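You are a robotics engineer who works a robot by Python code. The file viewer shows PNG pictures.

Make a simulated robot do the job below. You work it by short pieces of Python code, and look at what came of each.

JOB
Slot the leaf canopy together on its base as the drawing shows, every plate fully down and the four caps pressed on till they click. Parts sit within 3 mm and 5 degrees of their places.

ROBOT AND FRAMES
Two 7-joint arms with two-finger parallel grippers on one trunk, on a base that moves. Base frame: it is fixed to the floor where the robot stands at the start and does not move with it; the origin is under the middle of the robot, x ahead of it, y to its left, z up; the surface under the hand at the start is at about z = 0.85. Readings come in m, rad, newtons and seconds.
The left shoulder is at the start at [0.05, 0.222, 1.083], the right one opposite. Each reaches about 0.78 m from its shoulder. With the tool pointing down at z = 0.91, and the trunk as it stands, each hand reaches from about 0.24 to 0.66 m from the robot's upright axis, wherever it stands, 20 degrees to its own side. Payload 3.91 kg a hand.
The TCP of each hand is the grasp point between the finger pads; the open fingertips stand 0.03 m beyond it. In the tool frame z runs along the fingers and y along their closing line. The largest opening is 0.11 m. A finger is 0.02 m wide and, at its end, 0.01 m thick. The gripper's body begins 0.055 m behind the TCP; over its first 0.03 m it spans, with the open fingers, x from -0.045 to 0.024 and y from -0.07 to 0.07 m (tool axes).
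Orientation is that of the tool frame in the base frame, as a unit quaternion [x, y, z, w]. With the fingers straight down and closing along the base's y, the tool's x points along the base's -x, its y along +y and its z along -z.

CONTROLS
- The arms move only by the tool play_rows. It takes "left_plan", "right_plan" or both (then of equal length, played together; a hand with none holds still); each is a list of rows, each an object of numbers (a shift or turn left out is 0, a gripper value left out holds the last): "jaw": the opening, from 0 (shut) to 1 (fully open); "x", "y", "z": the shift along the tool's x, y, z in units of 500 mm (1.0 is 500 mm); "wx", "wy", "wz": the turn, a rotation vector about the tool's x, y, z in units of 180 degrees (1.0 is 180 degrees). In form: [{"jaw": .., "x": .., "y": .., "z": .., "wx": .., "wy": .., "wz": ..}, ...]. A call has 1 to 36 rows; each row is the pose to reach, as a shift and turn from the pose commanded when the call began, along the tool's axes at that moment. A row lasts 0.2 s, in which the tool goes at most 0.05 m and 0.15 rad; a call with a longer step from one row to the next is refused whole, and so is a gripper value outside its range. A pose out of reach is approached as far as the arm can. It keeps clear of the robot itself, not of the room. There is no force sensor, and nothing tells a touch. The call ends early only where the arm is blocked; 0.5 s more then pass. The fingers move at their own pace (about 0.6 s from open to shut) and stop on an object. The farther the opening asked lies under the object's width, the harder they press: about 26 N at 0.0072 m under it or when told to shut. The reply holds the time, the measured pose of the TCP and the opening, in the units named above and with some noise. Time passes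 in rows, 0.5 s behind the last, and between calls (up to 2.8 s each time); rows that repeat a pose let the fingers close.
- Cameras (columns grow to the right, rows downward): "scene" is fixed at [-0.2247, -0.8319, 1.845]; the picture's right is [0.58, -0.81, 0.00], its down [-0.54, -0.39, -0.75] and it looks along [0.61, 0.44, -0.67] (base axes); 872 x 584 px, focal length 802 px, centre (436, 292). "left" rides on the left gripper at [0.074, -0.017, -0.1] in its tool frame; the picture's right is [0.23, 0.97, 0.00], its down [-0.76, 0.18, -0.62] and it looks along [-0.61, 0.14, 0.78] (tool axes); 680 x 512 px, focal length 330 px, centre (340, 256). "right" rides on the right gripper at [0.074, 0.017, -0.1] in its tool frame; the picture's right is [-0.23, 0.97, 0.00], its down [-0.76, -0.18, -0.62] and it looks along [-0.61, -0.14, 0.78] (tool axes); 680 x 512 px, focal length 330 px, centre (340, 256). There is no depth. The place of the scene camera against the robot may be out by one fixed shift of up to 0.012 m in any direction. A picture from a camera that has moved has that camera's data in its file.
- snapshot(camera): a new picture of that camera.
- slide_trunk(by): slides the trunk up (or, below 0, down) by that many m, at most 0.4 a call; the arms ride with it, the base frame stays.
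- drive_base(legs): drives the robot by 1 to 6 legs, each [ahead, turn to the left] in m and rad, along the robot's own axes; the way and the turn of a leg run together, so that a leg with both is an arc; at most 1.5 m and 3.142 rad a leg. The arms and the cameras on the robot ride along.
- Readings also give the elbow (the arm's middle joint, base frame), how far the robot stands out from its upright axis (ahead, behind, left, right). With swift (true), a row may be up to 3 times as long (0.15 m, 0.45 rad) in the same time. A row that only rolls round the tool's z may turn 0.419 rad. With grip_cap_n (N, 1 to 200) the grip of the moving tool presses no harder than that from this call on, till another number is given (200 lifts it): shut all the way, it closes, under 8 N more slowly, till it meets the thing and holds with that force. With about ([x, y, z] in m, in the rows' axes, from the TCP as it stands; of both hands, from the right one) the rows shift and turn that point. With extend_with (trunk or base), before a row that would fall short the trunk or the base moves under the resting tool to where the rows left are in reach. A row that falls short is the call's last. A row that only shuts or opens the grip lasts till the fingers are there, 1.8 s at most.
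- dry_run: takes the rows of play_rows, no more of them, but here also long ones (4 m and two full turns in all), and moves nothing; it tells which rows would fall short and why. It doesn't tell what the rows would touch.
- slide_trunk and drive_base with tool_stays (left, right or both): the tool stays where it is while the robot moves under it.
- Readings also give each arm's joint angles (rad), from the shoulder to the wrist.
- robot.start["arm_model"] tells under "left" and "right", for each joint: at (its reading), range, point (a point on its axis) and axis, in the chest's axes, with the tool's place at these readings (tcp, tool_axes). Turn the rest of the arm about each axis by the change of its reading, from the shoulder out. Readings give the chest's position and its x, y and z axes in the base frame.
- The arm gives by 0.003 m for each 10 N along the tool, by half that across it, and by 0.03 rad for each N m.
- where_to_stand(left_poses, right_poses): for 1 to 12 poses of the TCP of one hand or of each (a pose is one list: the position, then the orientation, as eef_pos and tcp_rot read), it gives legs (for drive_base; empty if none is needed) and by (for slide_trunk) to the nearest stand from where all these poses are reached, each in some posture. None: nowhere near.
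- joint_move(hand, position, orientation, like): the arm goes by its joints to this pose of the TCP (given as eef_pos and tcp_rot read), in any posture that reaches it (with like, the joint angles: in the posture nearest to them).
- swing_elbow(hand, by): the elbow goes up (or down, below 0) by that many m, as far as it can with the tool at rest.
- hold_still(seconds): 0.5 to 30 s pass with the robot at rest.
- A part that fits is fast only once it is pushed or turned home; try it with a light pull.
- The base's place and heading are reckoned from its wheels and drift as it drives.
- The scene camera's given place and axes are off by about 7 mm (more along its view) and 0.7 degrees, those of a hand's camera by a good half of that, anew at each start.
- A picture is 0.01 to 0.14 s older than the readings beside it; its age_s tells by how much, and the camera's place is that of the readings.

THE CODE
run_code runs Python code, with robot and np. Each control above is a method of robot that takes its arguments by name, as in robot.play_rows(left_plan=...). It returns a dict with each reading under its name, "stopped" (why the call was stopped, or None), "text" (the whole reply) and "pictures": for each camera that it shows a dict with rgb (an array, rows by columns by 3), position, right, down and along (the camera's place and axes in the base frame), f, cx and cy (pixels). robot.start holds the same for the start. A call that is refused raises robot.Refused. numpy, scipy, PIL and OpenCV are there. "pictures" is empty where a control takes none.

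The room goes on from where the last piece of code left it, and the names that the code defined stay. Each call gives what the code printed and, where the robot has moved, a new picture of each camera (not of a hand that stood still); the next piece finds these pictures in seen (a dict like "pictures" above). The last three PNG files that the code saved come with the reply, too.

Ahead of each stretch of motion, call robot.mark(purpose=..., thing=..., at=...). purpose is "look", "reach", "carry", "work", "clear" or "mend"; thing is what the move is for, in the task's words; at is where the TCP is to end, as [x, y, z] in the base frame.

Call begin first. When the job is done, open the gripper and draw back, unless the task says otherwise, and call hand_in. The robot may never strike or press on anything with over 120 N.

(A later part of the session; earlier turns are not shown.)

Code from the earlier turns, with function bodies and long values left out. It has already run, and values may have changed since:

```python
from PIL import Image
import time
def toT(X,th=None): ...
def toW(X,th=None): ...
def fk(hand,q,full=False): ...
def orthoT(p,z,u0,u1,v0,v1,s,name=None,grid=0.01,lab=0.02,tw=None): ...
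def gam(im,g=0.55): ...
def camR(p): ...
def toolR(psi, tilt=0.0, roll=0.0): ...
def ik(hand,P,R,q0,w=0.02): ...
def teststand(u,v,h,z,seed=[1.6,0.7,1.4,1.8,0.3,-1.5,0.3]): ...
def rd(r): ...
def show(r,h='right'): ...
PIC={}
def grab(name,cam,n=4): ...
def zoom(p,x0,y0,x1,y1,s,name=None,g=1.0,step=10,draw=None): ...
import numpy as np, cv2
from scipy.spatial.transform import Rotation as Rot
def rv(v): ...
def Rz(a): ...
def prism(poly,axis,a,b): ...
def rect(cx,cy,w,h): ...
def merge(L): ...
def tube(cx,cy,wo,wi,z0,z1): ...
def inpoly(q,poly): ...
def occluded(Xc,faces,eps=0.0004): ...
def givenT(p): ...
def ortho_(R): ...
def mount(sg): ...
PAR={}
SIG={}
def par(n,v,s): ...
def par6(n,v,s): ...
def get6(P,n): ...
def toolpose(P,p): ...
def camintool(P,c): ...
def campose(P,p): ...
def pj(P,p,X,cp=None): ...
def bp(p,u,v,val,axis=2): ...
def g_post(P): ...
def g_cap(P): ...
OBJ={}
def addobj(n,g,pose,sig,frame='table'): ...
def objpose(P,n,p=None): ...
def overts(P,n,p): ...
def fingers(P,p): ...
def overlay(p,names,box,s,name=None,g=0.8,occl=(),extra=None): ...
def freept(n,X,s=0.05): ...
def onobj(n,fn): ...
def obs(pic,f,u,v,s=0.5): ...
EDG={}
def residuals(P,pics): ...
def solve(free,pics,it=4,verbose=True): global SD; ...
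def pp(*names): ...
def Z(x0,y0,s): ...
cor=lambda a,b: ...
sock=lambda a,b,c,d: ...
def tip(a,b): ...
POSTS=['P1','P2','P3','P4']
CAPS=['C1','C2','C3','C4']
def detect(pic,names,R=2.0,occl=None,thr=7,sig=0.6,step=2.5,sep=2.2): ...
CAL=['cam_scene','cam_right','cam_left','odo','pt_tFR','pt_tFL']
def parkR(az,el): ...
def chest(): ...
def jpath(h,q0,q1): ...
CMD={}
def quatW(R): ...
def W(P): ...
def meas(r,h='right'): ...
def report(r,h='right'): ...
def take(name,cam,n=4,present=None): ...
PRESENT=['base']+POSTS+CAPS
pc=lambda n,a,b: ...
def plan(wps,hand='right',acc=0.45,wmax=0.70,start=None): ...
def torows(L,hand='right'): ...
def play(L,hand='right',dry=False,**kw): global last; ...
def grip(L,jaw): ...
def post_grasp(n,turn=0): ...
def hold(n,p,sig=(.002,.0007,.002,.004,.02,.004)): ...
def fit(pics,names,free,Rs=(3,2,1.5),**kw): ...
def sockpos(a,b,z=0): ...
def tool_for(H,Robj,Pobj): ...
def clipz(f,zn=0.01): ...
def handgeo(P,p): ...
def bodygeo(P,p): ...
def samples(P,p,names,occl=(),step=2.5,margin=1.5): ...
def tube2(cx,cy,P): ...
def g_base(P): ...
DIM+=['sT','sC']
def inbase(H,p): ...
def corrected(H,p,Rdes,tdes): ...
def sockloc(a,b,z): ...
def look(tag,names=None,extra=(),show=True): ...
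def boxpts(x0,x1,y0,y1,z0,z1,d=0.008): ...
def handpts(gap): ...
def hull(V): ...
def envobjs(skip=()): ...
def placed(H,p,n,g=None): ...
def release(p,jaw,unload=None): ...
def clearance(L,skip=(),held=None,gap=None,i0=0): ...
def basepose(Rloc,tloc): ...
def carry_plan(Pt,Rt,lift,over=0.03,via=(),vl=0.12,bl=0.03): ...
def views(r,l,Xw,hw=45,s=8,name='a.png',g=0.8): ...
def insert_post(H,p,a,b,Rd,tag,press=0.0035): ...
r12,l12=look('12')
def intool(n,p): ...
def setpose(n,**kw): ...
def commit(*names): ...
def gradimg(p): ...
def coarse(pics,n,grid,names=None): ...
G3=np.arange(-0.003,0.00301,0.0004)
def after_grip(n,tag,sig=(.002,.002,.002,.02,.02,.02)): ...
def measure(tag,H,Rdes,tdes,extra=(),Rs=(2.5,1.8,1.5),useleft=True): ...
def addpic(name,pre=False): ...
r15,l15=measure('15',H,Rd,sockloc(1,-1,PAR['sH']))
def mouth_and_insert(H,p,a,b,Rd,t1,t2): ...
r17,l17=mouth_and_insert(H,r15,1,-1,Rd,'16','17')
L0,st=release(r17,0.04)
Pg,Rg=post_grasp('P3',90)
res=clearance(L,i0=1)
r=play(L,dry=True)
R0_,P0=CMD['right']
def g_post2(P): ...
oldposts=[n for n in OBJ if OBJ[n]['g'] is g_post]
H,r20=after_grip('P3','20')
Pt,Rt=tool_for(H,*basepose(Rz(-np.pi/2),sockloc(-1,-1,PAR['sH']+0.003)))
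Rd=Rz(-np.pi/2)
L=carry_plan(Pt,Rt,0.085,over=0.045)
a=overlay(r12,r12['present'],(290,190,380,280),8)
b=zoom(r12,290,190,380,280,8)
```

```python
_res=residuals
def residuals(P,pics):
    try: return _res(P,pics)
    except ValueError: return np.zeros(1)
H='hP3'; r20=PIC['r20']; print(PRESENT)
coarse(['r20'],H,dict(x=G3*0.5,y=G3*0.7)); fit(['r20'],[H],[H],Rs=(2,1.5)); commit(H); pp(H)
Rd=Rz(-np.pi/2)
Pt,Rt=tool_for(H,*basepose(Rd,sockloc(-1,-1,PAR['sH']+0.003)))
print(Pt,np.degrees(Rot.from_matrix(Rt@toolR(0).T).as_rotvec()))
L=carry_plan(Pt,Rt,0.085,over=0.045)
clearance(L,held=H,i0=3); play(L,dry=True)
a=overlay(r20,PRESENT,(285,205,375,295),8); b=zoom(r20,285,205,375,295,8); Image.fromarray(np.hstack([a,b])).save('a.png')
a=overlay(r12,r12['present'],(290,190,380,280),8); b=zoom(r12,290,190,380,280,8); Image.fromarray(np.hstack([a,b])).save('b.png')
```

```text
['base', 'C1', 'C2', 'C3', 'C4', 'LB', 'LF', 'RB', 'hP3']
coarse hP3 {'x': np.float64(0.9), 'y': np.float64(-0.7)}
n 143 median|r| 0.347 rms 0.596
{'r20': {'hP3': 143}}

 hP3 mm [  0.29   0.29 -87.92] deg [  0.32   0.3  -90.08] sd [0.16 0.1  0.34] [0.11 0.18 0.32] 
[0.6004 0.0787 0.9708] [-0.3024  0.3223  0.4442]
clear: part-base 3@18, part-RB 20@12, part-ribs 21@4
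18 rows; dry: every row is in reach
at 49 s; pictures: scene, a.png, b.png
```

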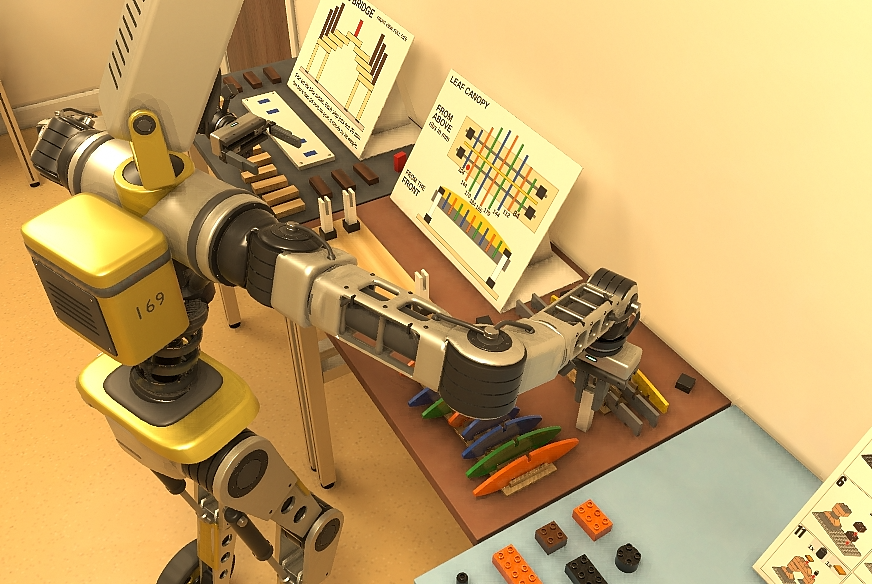

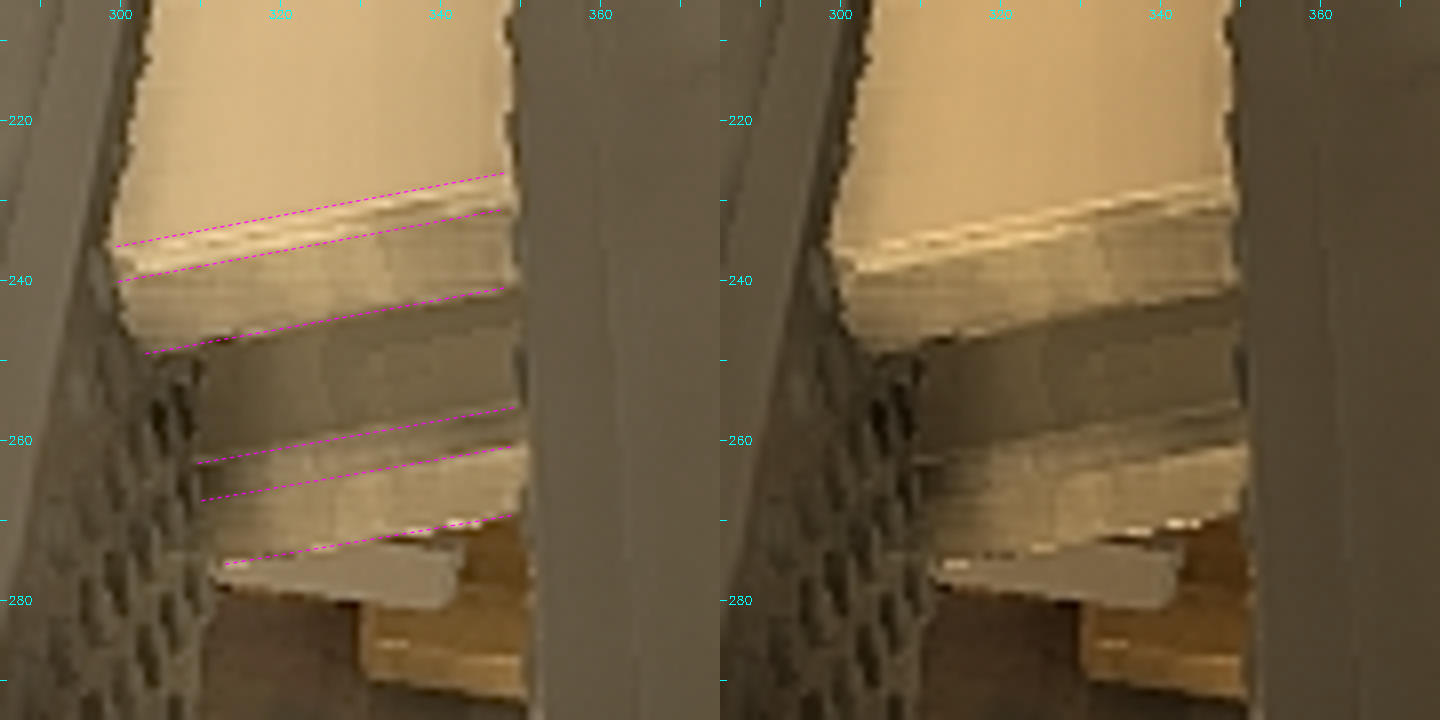

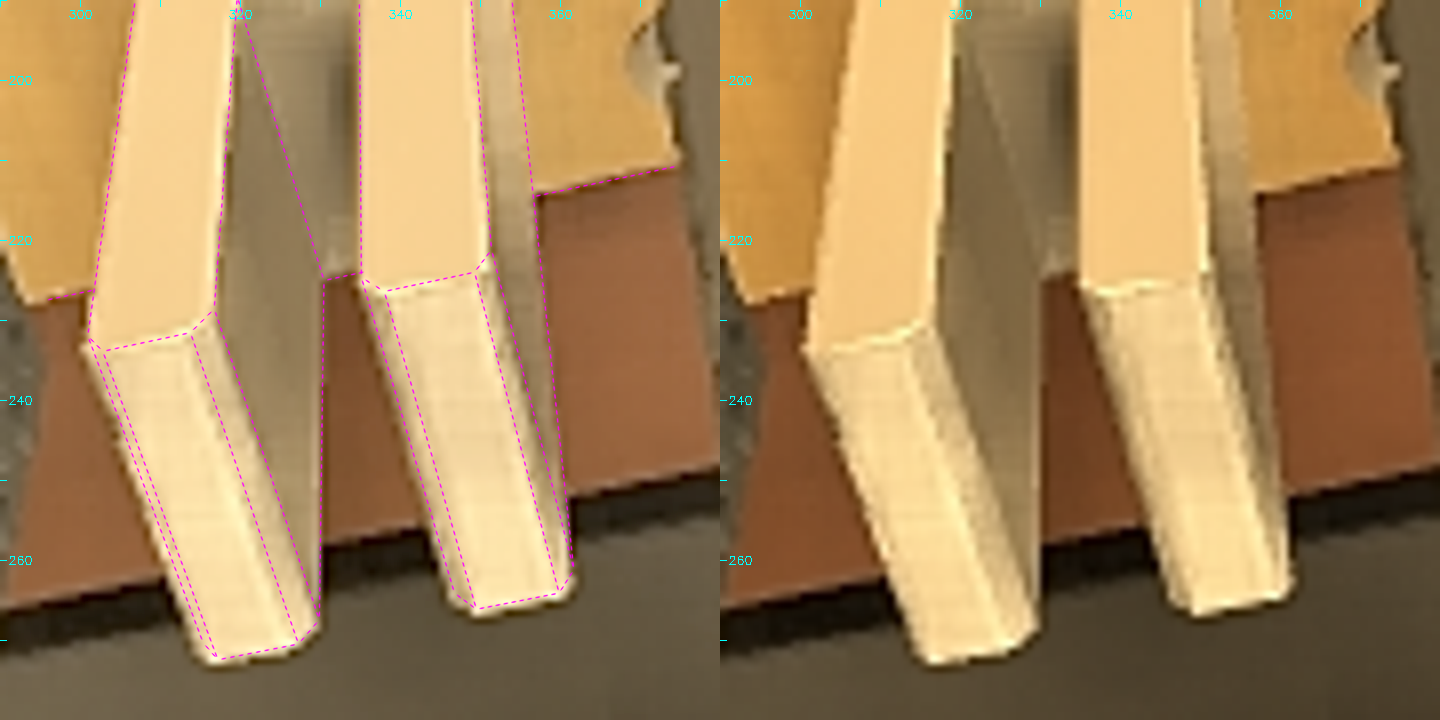

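```python
for n,v,s in[('pCo',0.0009,0.0002),('pCi',0.001,0.0002),('pCh',0.001,0.0002)]: par(n,v,s)
DIM+=['pCo','pCi','pCh']; PAR['pH']+=0.0003
PAR[H+'.z']=-0.0897; commit(H)
ALL=['r0','l0','sc0','r1','l1','sc1','r2','l2','r3','r4','l4','r5','l5','r8','l8','r9','l9','r12','l12','r13','r14','r15','l15','r18','l18','r19','r20']
for n in ALL:
    if PIC[n]['cam']!='scene':
        for k in 'xyz': SIG['pic_'+n+'.'+k]=0.0007
FREE=CAL+DIM+['base']+POSTS+CAPS+['pic_'+n for n in ALL]+['hP1','hP2','hP3','hP4','LB','LF','RB']
for n in POSTS+CAPS+['hP1','hP2','hP4']: commit(n)
t0=time.time()
for R in(2,1.5):
    for n in ALL:
        if PIC[n].get('had') or n=='r20': detect(n,PIC[n].get('had') or [H],R=R,sig=0.6 if n[0]!='s' else 1.0)
    solve(FREE,ALL,it=1)
print(time.time()-t0)
pp('cam_right','cam_left','base','LB','LF','RB',*POSTS,*CAPS,H,*['pic_'+n for n in ALL if n[0]=='r']);pp(*DIM,'cam_right.f','cam_left.f')
```

```text
n 10831 median|r| 0.181 rms 0.425
n 10835 median|r| 0.177 rms 0.362
17.585220336914062

 cam_right mm [ 3.98 -0.9   8.22] deg [ 0.37 -0.22 -0.14] sd [0.18 0.45 0.56] [0.04 0.04 0.04] 
 cam_left mm [-6.42  3.04  3.9 ] deg [0.45 0.34 0.45] sd [0.57 0.54 0.94] [0.04 0.04 0.04] 
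 base mm [625.47 223.4    0.  ] deg [0.   0.   0.41] sd [0.32 0.27 0.  ] [0.   0.   0.04] 
 LB mm [ 26.29 144.83  12.39] deg [-0.17 -0.17 89.78] sd [0.09 0.21 0.15] [0.08 0.09 0.13] 
 LF mm [-26.27 144.09  12.28] deg [-0.13  0.06 89.93] sd [0.1  0.31 0.18] [0.08 0.19 0.14] 
 RB mm [  25.7  -144.24   12.56] deg [ 0.04  0.03 89.97] sd [0.32 0.23 0.27] [0.23 0.11 0.23] 
 P1 mm [743.26 -64.65   0.  ] deg [0.   0.   7.76] sd [0.38 0.26 0.  ] [0.   0.   0.27] 
 P2 mm [ 725.64 -208.85    0.  ] deg [  0.     0.   -13.44] sd [0.41 0.33 0.  ] [0.   0.   0.17] 
 P3 mm [ 747.   -268.85    0.  ] deg [  0.     0.   -65.21] sd [0.45 0.37 0.  ] [0.   0.   0.19] 
 P4 mm [ 924.6  -200.33    0.  ] deg [ 0.    0.   89.24] sd [0.53 0.36 0.  ] [0.   0.   0.23] 
 C1 mm [735.03   0.43   0.  ] deg [  0.     0.   -12.49] sd [0.37 0.26 0.  ] [0.   0.   0.25] 
 C2 mm [908.83 -18.56   0.  ] deg [ 0.    0.   -9.58] sd [0.51 0.34 0.  ] [0.   0.   1.06] 
 C3 mm [936.76 -91.92   0.  ] deg [  0.    0.  -38.3] sd [0.52 0.33 0.  ] [0.   0.   0.26] 
 C4 mm [ 945.56 -285.2     0.  ] deg [ 0.    0.   24.11] sd [0.59 0.44 0.  ] [0.   0.   0.29] 
 hP3 mm [  0.97   0.04 -89.07] deg [  0.31   0.4  -90.24] sd [0.4  0.22 0.68] [0.15 0.19 0.4 ] 
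 pic_r0 mm [-0.3  -0.02 -0.11] deg [ 0.    0.01 -0.01] sd [0.68 0.7  0.7 ] [0.07 0.07 0.07] 
 pic_r1 mm [-0.43 -0.01  0.08] deg [-0.01  0.07  0.01] sd [0.36 0.37 0.36] [0.05 0.05 0.03] 
 pic_r2 mm [ 0.38 -0.67  0.19] deg [-0.    0.04  0.02] sd [0.24 0.24 0.24] [0.04 0.04 0.03] 
 pic_r3 mm [-0.27  1.06 -0.38] deg [ 0.12 -0.04 -0.04] sd [0.24 0.25 0.26] [0.06 0.06 0.04] 
 pic_r4 mm [ 0.04  0.18 -0.27] deg [ 0.04 -0.03 -0.  ] sd [0.31 0.34 0.23] [0.06 0.05 0.04] 
 pic_r5 mm [0.01 0.57 0.5 ] deg [0.   0.01 0.02] sd [0.3  0.33 0.23] [0.06 0.05 0.04] 
 pic_r8 mm [ 0.73  0.51 -0.58] deg [-0.02  0.03  0.02] sd [0.32 0.38 0.34] [0.06 0.06 0.07] 
 pic_r9 mm [-0.01  0.26 -0.03] deg [ 0.01 -0.09  0.  ] sd [0.31 0.33 0.23] [0.05 0.05 0.04] 
 pic_r12 mm [ 0.05  0.03 -0.71] deg [ 0.01 -0.08  0.06] sd [0.31 0.33 0.22] [0.05 0.04 0.04] 
 pic_r13 mm [-0.   -1.37 -0.29] deg [ 0.02 -0.01 -0.02] sd [0.34 0.31 0.25] [0.05 0.06 0.05] 
 pic_r14 mm [-0.56  0.1   0.01] deg [0.01 0.   0.03] sd [0.35 0.33 0.26] [0.06 0.07 0.05] 
 pic_r15 mm [-0.28 -0.66  1.12] deg [ 0.06 -0.02 -0.06] sd [0.26 0.27 0.28] [0.04 0.06 0.03] 
 pic_r18 mm [ 0.34 -0.1  -0.06] deg [-0.   -0.01 -0.01] sd [0.26 0.27 0.27] [0.05 0.06 0.04] 
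 pic_r19 mm [-0.19 -0.44  0.45] deg [-0.02  0.02 -0.01] sd [0.32 0.36 0.28] [0.05 0.06 0.07] 
 pic_r20 mm [-0. -0.  0.] deg [ 0. -0.  0.] sd [0.7 0.7 0.7] [0.07 0.07 0.07] 
zt 850.40 (0.54); bL 370.64 (0.43); bW 109.67 (0.12); bH 11.13 (0.05); sU 26.12 (0.03); sV 144.51 (0.19); sO 26.51 (0.04); sI 18.73 (0.09); sH 18.17 (0.07); pW 18.07 (0.03); pH 89.27 (0.15); pS 6.54 (0.02); pD 31.84 (0.09); cW 24.24 (0.05); cH 14.25 (0.07); fZ 29.77 (0.86); fG 0.49 (0.34); sT 19.60 (0.09); sC 0.97 (0.15); pCo 0.45 (0.02); pCi 1.20 (0.02); pCh 1.21 (0.03); cam_right.f 1.78 (1.25); cam_left.f -3.51 (1.91);
at 49 s; pictures: none, as the robot has not moved
```

```python
commit('LB','LF','RB',H,*CAPS)
Pt,Rt=tool_for(H,*basepose(Rd,sockloc(-1,-1,PAR['sH']+0.003))); Pt=Pt+[-0.0003,0.0008,-0.0005]
L=carry_plan(Pt,Rt,0.085,over=0.045)
robot.mark(purpose='carry',thing='post',at=W(Pt))
play(L)
r21,l21=measure('21',H,Rd,sockloc(-1,-1,PAR['sH']))
views(r21,l21,sockpos(-1,-1,0.02),name='c.png')
off=inbase(H,r21)[1]-sockloc(-1,-1,PAR['sH'])
if np.abs(off[:2]).max()<0.0009 and off[2]<0.005: r23,l23=insert_post(H,r21,-1,-1,Rd,'23')
elif np.abs(off[:2]).max()<0.003: r23,l23=mouth_and_insert(H,r21,-1,-1,Rd,'22','23')
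```

```text
18 rows t 53.4 stop None right cmd [599.6  80.1 971.3] err mm [ 1.4 -0.6  0. ] rot mrad [2.9 3.9 4.9] gap 0.0175 q [1.285, 0.895, -1.415, 2.251, 1.396, -1.63, 1.733] elb [ 0.63 -0.2   1.15] chest z 1.2022
r21 cam-derived minus cmd [ 1.4 -0.4  0.4] rot [2.9 1.4 4.8]
l21 cam-derived minus cmd [ 0.3 -1.1  0.4] rot [-0.5  2.  -0.2]
coarse pic_r21 {'x': np.float64(0.0), 'y': np.float64(0.0)}
n 1072 median|r| 0.215 rms 0.371
{'r21': {'base': 543, 'RB': 33}, 'l21': {'base': 243, 'C1': 12, 'C4': 8, 'LB': 111, 'LF': 80, 'RB': 42}}
n 1189 median|r| 0.227 rms 0.365
{'r21': {'base': 543, 'RB': 33, 'hP3': 104}, 'l21': {'base': 244, 'C1': 12, 'C4': 7, 'LB': 111, 'LF': 80, 'RB': 42, 'hP3': 13}}
OFFSET mm [0.98 0.18 2.21] deg [0.15 0.7  0.51] true-cmd [ 1.34 -0.7   0.86]

 hP3 mm [  1.18  -0.17 -90.21] deg [ -0.21   0.35 -89.89] sd [0.15 0.16 0.33] [0.12 0.22 0.39] 
 pic_r21 mm [-0.06 -0.22  0.65] deg [ 0.03  0.09 -0.11] sd [0.09 0.09 0.09] [0.04 0.05 0.02] 
1 rows t 54.0 stop None right cmd [597.6  80.1 970.3] err mm [ 0.7 -1.   0.1] rot mrad [-3.7  1.8 -0.6] gap 0.0175 q [1.281, 0.888, -1.424, 2.264, 1.377, -1.637, 1.768] elb [ 0.64 -0.2   1.15] chest z 1.2022
r22 cam-derived minus cmd [ 0.7 -0.6  0.1] rot [-1.3  1.6 -3.1]
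l22 cam-derived minus cmd [ 0.3 -1.1  0.4] rot [-0.6  2.  -0.3]
coarse pic_r22 {'x': np.float64(0.0), 'y': np.float64(0.4)}
n 1044 median|r| 0.227 rms 0.392
{'r22': {'base': 516, 'RB': 30}, 'l22': {'base': 244, 'C1': 12, 'C4': 8, 'LB': 111, 'LF': 82, 'RB': 41}}
n 1150 median|r| 0.226 rms 0.368
{'r22': {'base': 517, 'RB': 28, 'hP3': 93}, 'l22': {'base': 246, 'C1': 12, 'C4': 7, 'LB': 111, 'LF': 81, 'RB': 42, 'hP3': 13}}
OFFSET mm [-1.   -0.38  0.25] deg [-0.14  0.59 -0.15] true-cmd [ 1.2  -0.92 -0.12]

 hP3 mm [  0.35   0.07 -90.26] deg [ -0.77   0.47 -89.65] sd [0.33 0.18 0.33] [0.24 0.23 0.41] 
 pic_r22 mm [ 0.53 -0.12 -0.23] deg [ 0.01  0.11 -0.04] sd [0.09 0.09 0.11] [0.04 0.05 0.02] 
NOT INSERTED
at 54 s; pictures: scene, right, c.png, b.png
```

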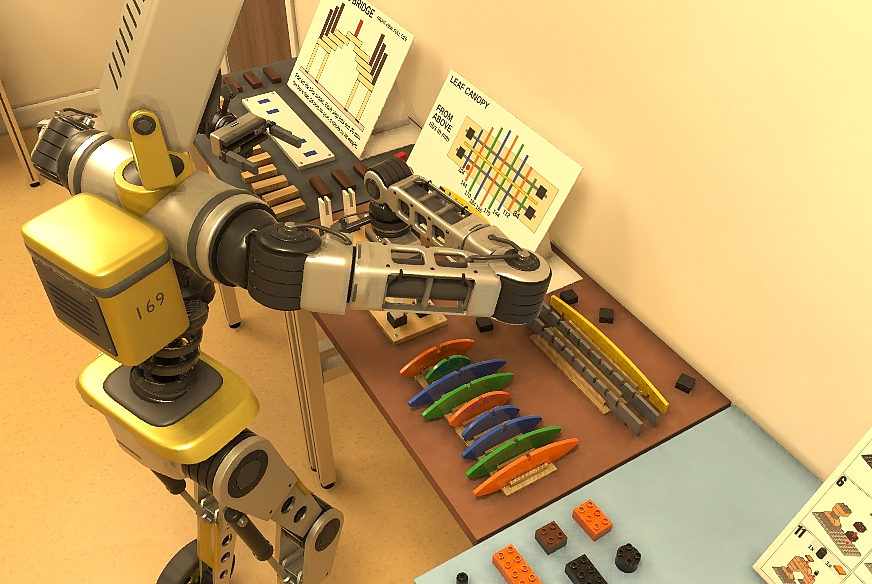

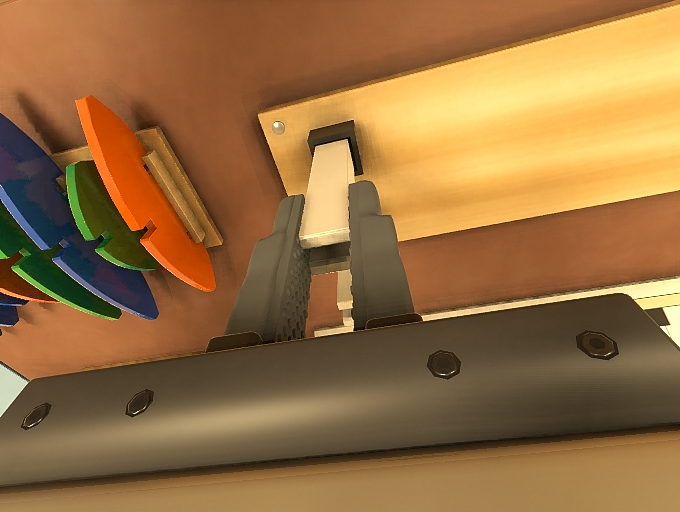

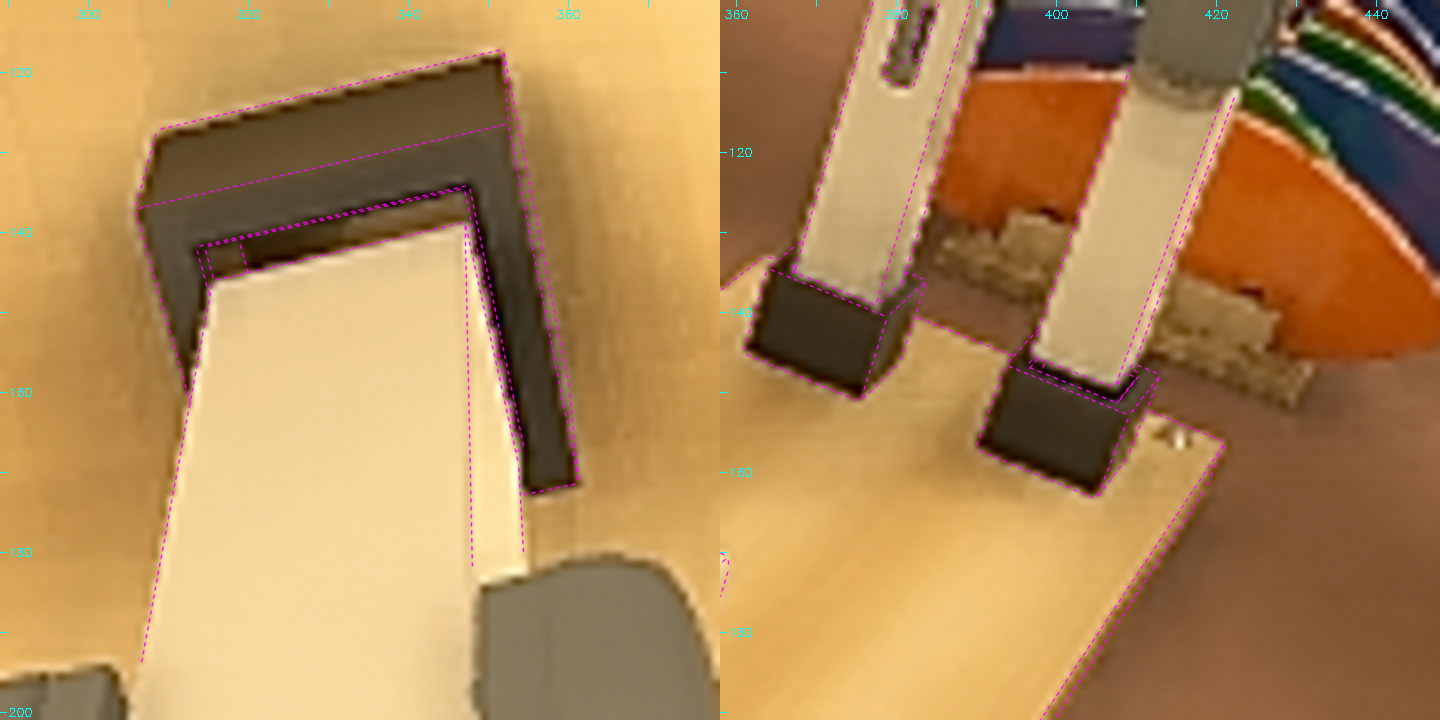

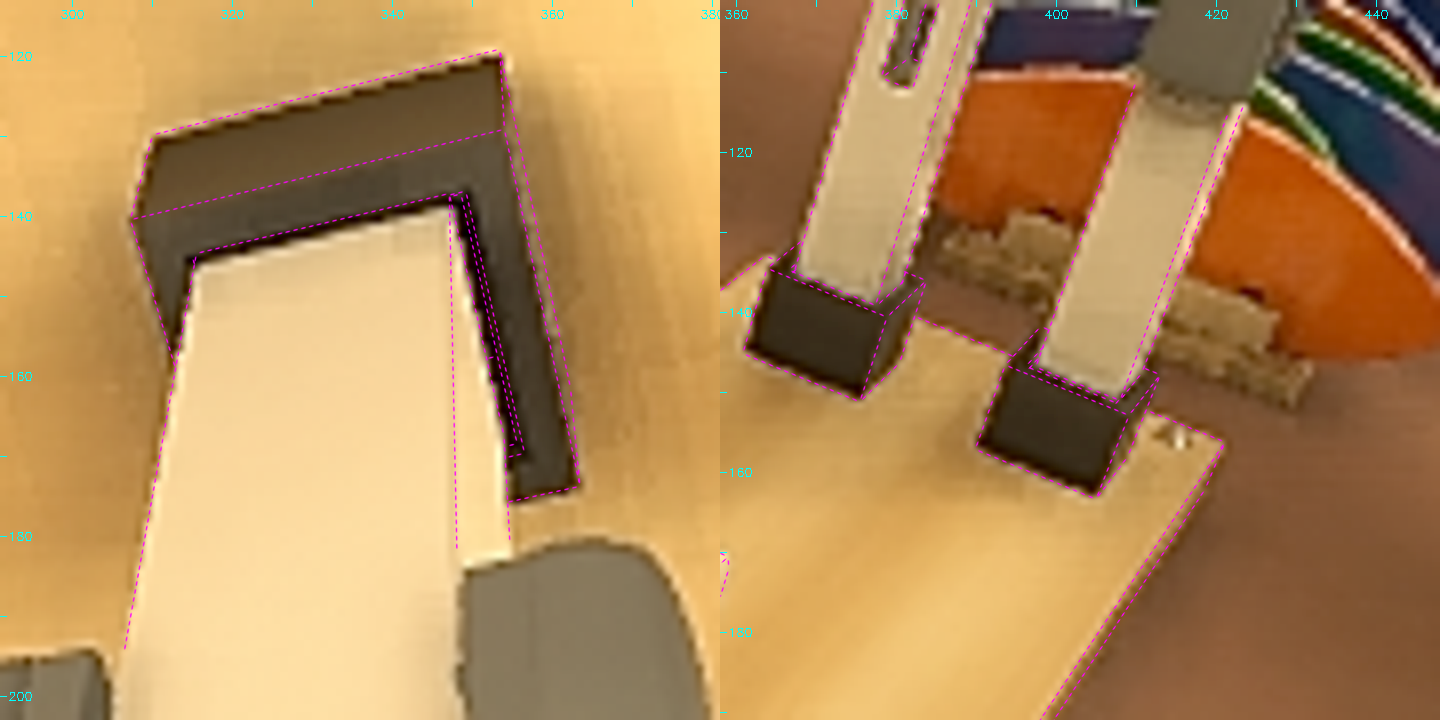

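```python
for k,v in zip('xyzabc',[0.00118,-0.00017,-0.0900,*np.radians([-0.1,0.35,-89.9])]): PAR[H+'.'+k]=v
commit(H)
print((inbase(H,PIC['r22'])[1]-sockloc(-1,-1,PAR['sH']))*1e3)
r23,l23=insert_post(H,PIC['r22'],-1,-1,Rd,'23')
```

```text
[-0.176  -0.6219  0.5133]
5 rows t 55.3 stop None right cmd [597.8  80.2 949.4] err mm [-0.6 -0.7  2.9] rot mrad [  0.5 -12.   -1.2] gap 0.0174 q [1.241, 0.888, -1.452, 2.262, 1.307, -1.602, 1.759] elb [ 0.63 -0.21  1.14] chest z 1.2023
r23 cam-derived minus cmd [ 0.2 -0.6  2. ] rot [ -0.3 -10.8  -1.3]
l23 cam-derived minus cmd [ 0.3 -1.1  0.5] rot [-0.5  2.  -0.2]
coarse pic_r23 {'x': np.float64(0.8), 'y': np.float64(0.0)}
n 1074 median|r| 0.262 rms 0.415
{'r23': {'base': 548, 'RB': 22}, 'l23': {'base': 245, 'C1': 12, 'C4': 8, 'LB': 111, 'LF': 81, 'RB': 47}}
n 1153 median|r| 0.252 rms 0.395
{'r23': {'base': 539, 'RB': 22, 'hP3': 78}, 'l23': {'base': 248, 'C1': 12, 'C4': 7, 'LB': 112, 'LF': 80, 'RB': 47, 'hP3': 8}}
OFFSET mm [-0.42  0.34 -0.99] deg [ 0.2  -0.03  0.31] true-cmd [ 0.45 -0.74  2.51]

 hP3 mm [  0.32  -0.06 -90.34] deg [ -0.85   0.45 -89.62] sd [0.47 0.41 0.35] [0.29 0.43 0.53] 
 pic_r23 mm [ 0.67 -0.11  0.09] deg [ 0.06  0.04 -0.11] sd [0.08 0.08 0.13] [0.04 0.06 0.02]
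at 55 s; pictures: scene, right, a.png
```

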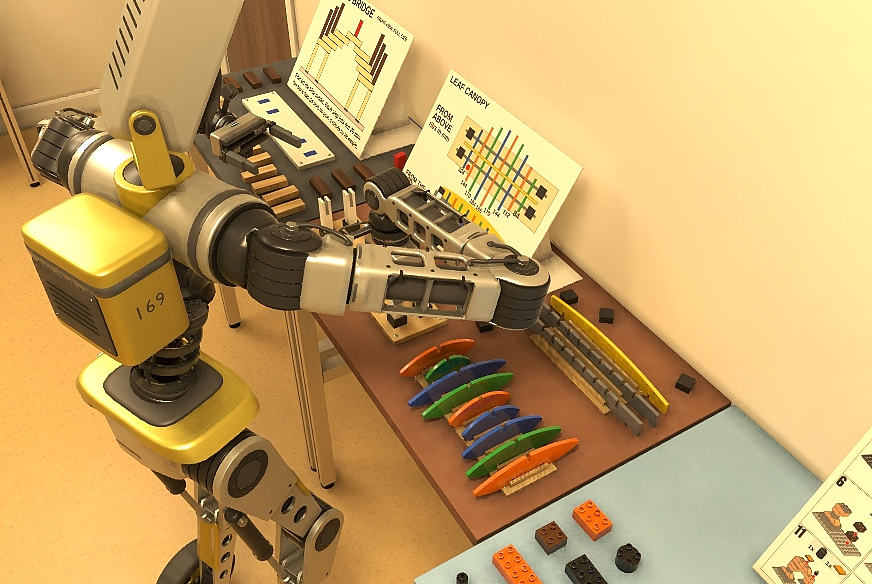

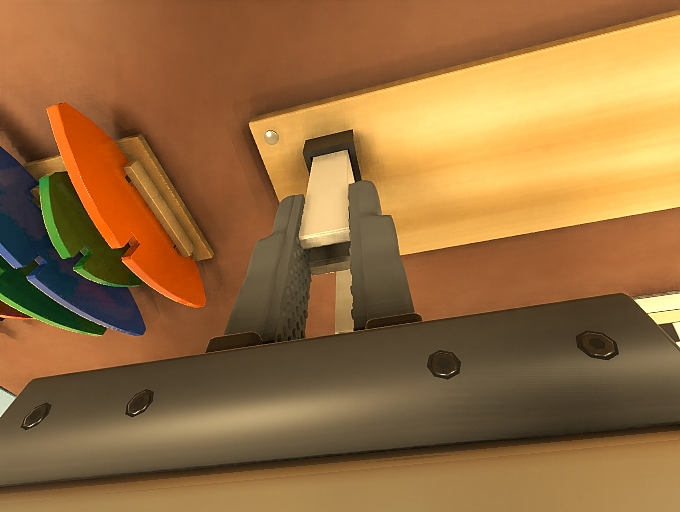

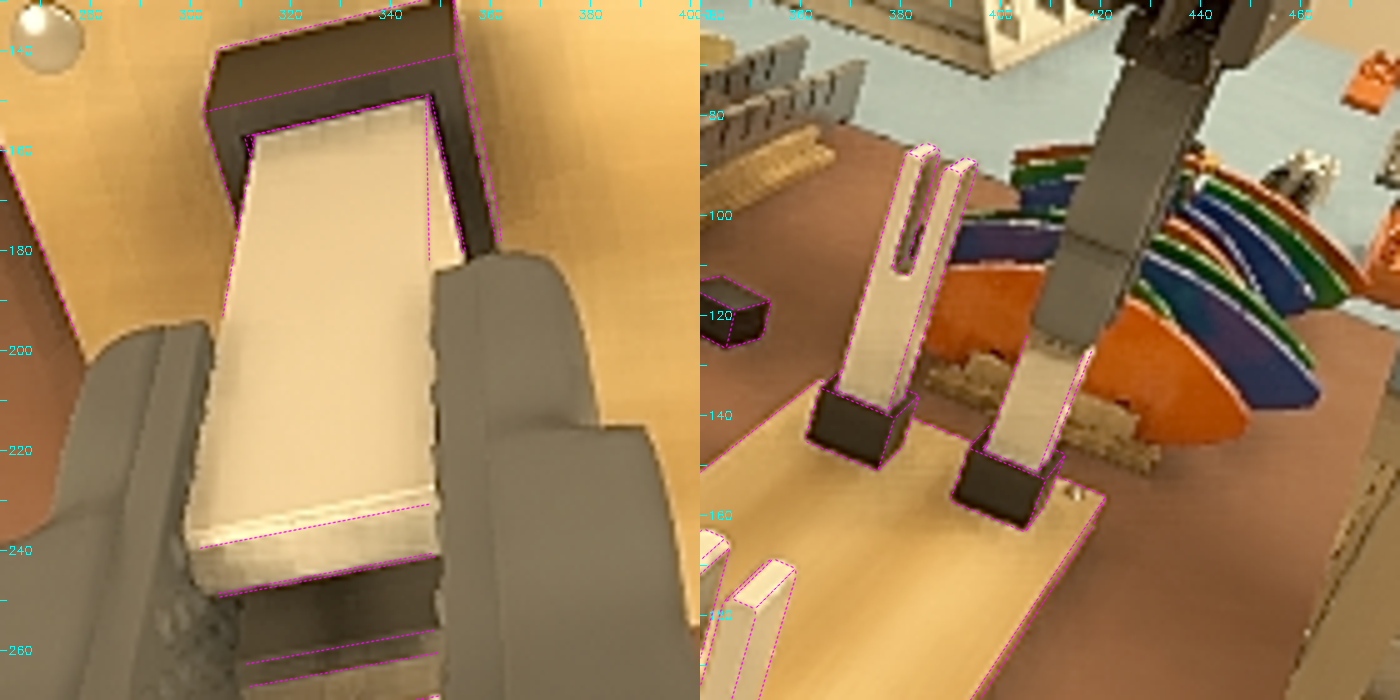

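```python
placed(H,r23,'RF'); setpose('RF',z=0.0124,x=-0.0261,y=-0.1444,a=0,b=0)
L0,st=release(r23,0.04)
robot.mark(purpose='clear',thing='post',at=W(st[1]))
play(L0)
r24,l24=look('24'); fit(['r24','l24'],PRESENT,['pic_r24','pic_l24','RF']); pp('RF'); commit('RF')
def orthoP(p,O,ex,ey,x0,x1,y0,y1,s,g=0.7,lab=0.01,grid=0.005):
    xs=x0+(np.arange(int((x1-x0)*s))+0.5)/s; ys=y1-(np.arange(int((y1-y0)*s))+0.5)/s
    X,Y=np.meshgrid(xs,ys); Pw=np.asarray(O)+X[...,None]*np.asarray(ex)+Y[...,None]*np.asarray(ey)
    uv=pj(PAR,p,Pw)-0.5
    im=np.ascontiguousarray(gam(cv2.remap(p['rgb'],uv[...,0].astype(np.float32),uv[...,1].astype(np.float32),cv2.INTER_CUBIC),g))
    for x in np.arange(np.ceil(x0/lab)*lab,x1,lab):
        c=int((x-x0)*s); cv2.line(im,(c,0),(c,6),(0,255,255),1); cv2.putText(im,'%.0f'%(x*1e3),(c-12,18),0,0.38,(0,255,255),1)
    for y in np.arange(np.ceil(y0/lab)*lab,y1,lab):
        c=int((y1-y)*s); cv2.line(im,(0,c),(6,c),(0,255,255),1); cv2.putText(im,'%.0f'%(y*1e3),(8,c+4),0,0.38,(0,255,255),1)
    for x in np.arange(np.ceil(x0/grid)*grid,x1,grid):
        for y in np.arange(np.ceil(y0/grid)*grid,y1,grid): im[min(int((y1-y)*s),im.shape[0]-1),min(int((x-x0)*s),im.shape[1]-1)]=(0,255,255)
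    return im
def tri2(ob):
    A=np.zeros((3,3));b=np.zeros(3)
    for n,u,v in ob:
        p=PIC[n];R,t,f=campose(PAR,p);d=R@np.array([(u-p['cx'])/f,(v-p['cy'])/f,1]);d/=np.linalg.norm(d);M=np.eye(3)-np.outer(d,d);A+=M;b+=M@t
    X=np.linalg.solve(A,b); return X,[np.round(pj(PAR,PIC[n],X)-[u,v],1) for n,u,v in ob]
z1=Z(150,80,5);z2=Z(150,0,2.8)
print('B1 left top front',tri2([('r1',*z1(1310,608)),('r2',*z2(783,594)),('r3',*z2(843,745)),('sc0',460+343/6,280+125/6)]))
print('B1 right top front',tri2([('r1',*z1(66,410)),('sc0',460+1085/6,280+867/6),('r19',210.5,255)]))
zoom(PIC['r3'],180,220,470,340,5,'a.png',g=0.7)
zoom(PIC['r8'],380,130,680,320,5,'b.png',g=0.7)
zoom(r24,0,80,260,350,5,'c.png',g=0.8)
```

```text
2 rows t 56.0 stop None right cmd [597.8  80.2 951.4] err mm [-0.  -0.4  0.4] rot mrad [-2.1 -0.3 -1.2] gap 0.0394 q [1.243, 0.885, -1.449, 2.255, 1.323, -1.606, 1.756] elb [ 0.63 -0.2   1.14] chest z 1.2022
r24 cam-derived minus cmd [-0.6 -0.3  0.7] rot [-2.4 -0.6 -2.2]
l24 cam-derived minus cmd [ 0.3 -1.1  0.4] rot [-0.6  2.  -0.3]
n 1294 median|r| 0.269 rms 0.396
{'r24': {'base': 553, 'C1': 18, 'RB': 45, 'RF': 166}, 'l24': {'base': 245, 'C1': 12, 'C4': 7, 'LB': 111, 'LF': 83, 'RB': 48, 'RF': 6}}

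 RF mm [ -25.66 -144.48   12.15] deg [  0.34  -0.19 -89.57] sd [0.38 0.17 0.27] [0.29 0.13 0.21] 
B1 left top front (array([ 0.8016, -0.0016,  0.8839]), [array([-0. ,  0.3]), array([0.2, 0.3]), array([-0.5,  0. ]), array([-0.3,  0.1])])
B1 right top front (array([ 0.8041, -0.3302,  0.8847]), [array([-0.4, -0.3]), array([-0.2,  0.5]), array([1. , 1.8])])
at 56 s; pictures: scene, right, a.png, b.png, c.png
```

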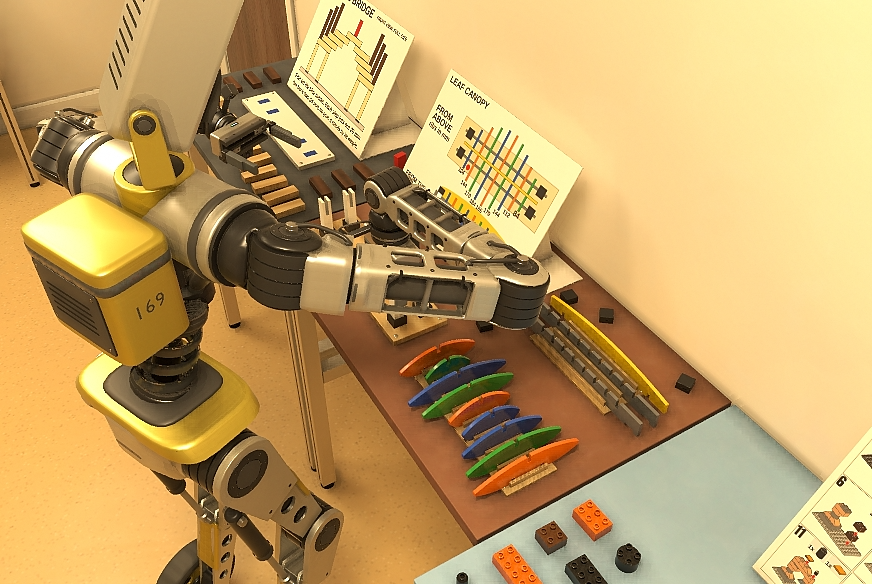

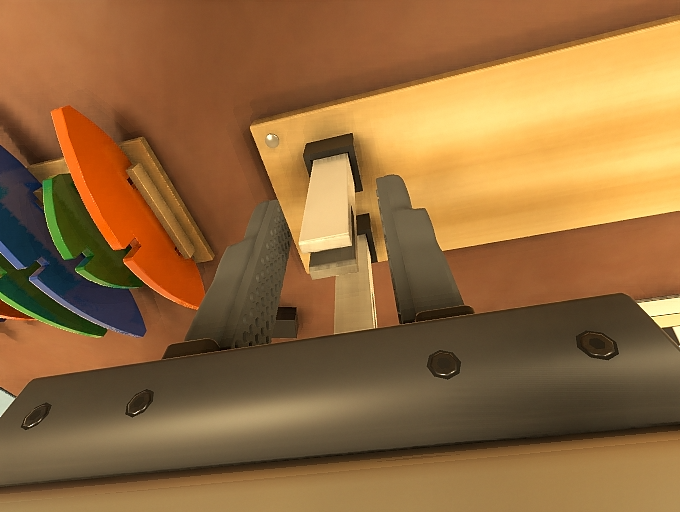

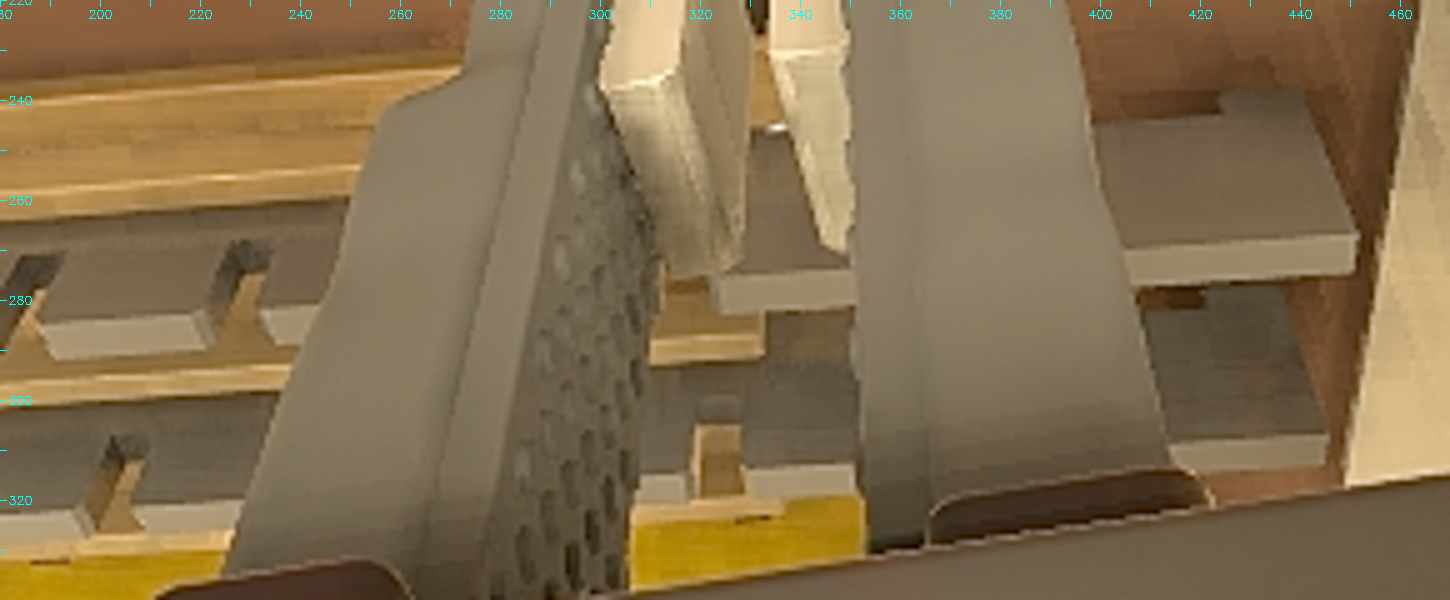

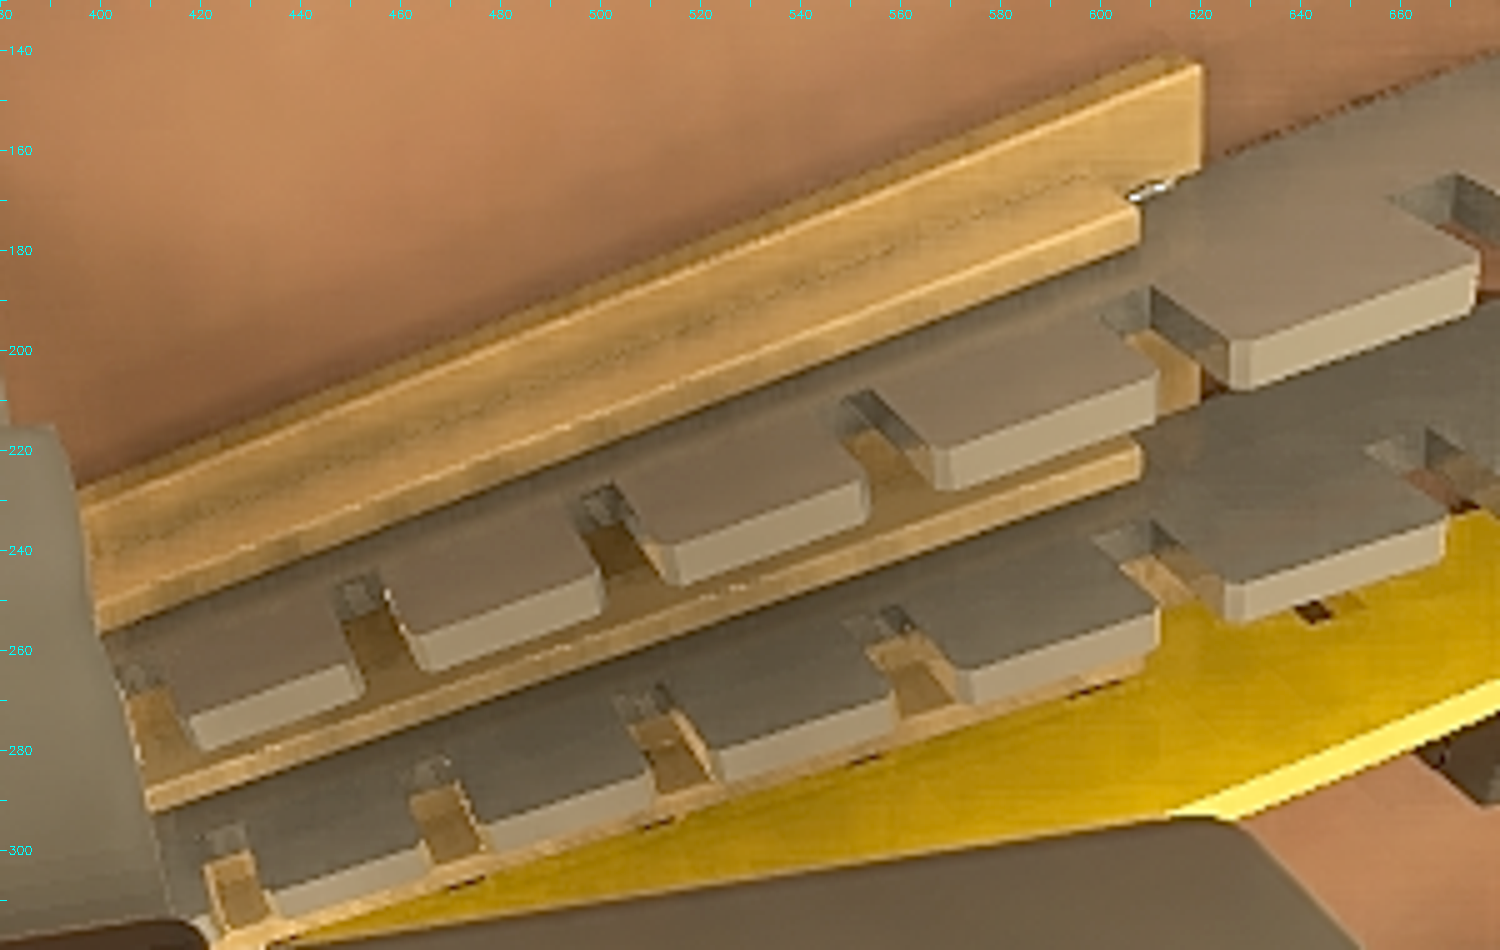

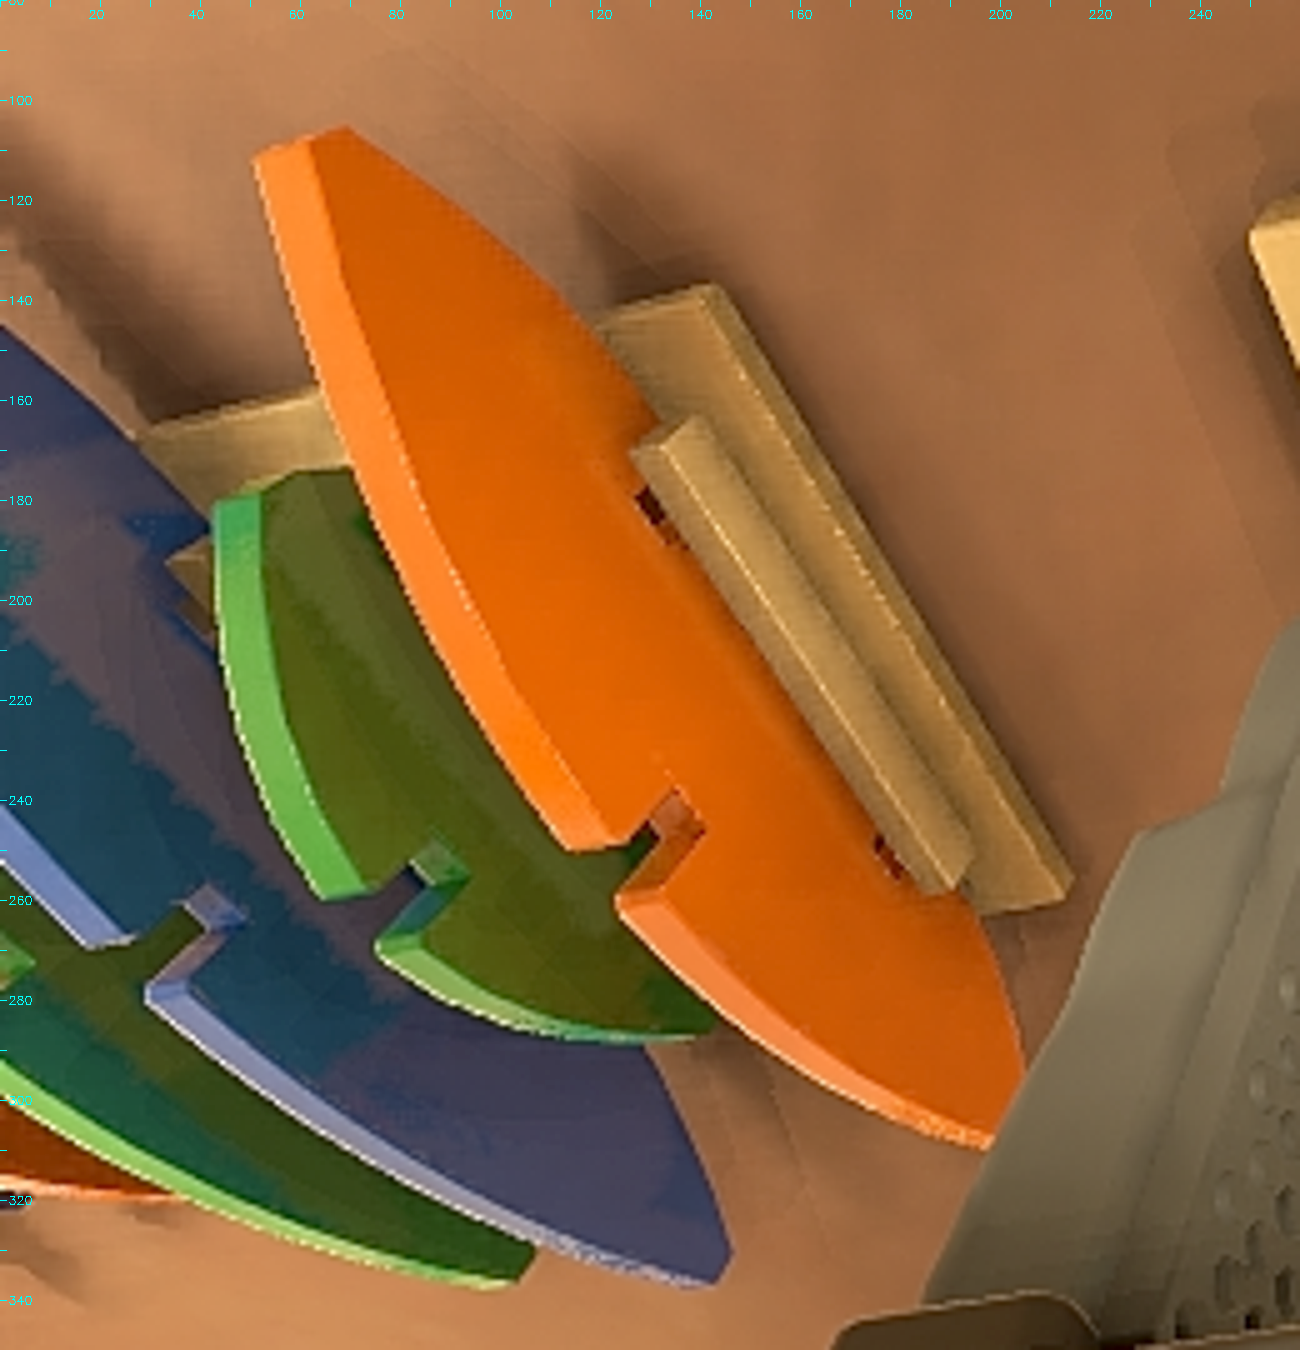

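```python
c0=PAR['base.c']; eu=np.array([np.cos(c0),np.sin(c0),0]); ev=np.array([-np.sin(c0),np.cos(c0),0]); ez=np.array([0,0,1.])
O=np.array([0.8028,-0.166,PAR['zt']])
Image.fromarray(np.vstack([orthoP(PIC[n],O,ev,ez,-0.01,0.18,-0.005,0.045,7500) for n in('r2','r8','r17','sc0')])).save('a.png')
O=np.array([0.8028+0.067,-0.166,PAR['zt']])
Image.fromarray(np.vstack([orthoP(PIC[n],O,ev,ez,-0.17,0.17,-0.005,0.055,4400) for n in('r1','r2','r13','sc0','l1')])).save('b.png')
z3=Z(0,80,5)
ob=[('r24',*z3(668,768)),('r17',37.5,135)]
print(bp(r24,*z3(310,140),PAR['zt']+0.03),bp(r24,*z3(617,897),PAR['zt']+0.052), bp(r24,*z3(715,285),PAR['zt']+0.006),bp(r24,*z3(1063,898),PAR['zt']+0.006))
print(tri2([('r24',*z3(617,897)),('r17',27.5,164),('r1',428,36)]))
zoom(PIC['r17'],0,0,200,260,5,'c.png',g=0.8)
```

```text
[ 0.54   -0.0391  0.8804] [ 0.6148 -0.0456  0.9024] [ 0.5654 -0.0255  0.8564] [ 0.6572 -0.0277  0.8564]
(array([ 0.6159, -0.0484,  0.9005]), [array([-1.4,  0.2]), array([ 1.1, -0.8]), array([0.1, 0.5])])
at 56 s; pictures: a.png, b.png, c.png
```

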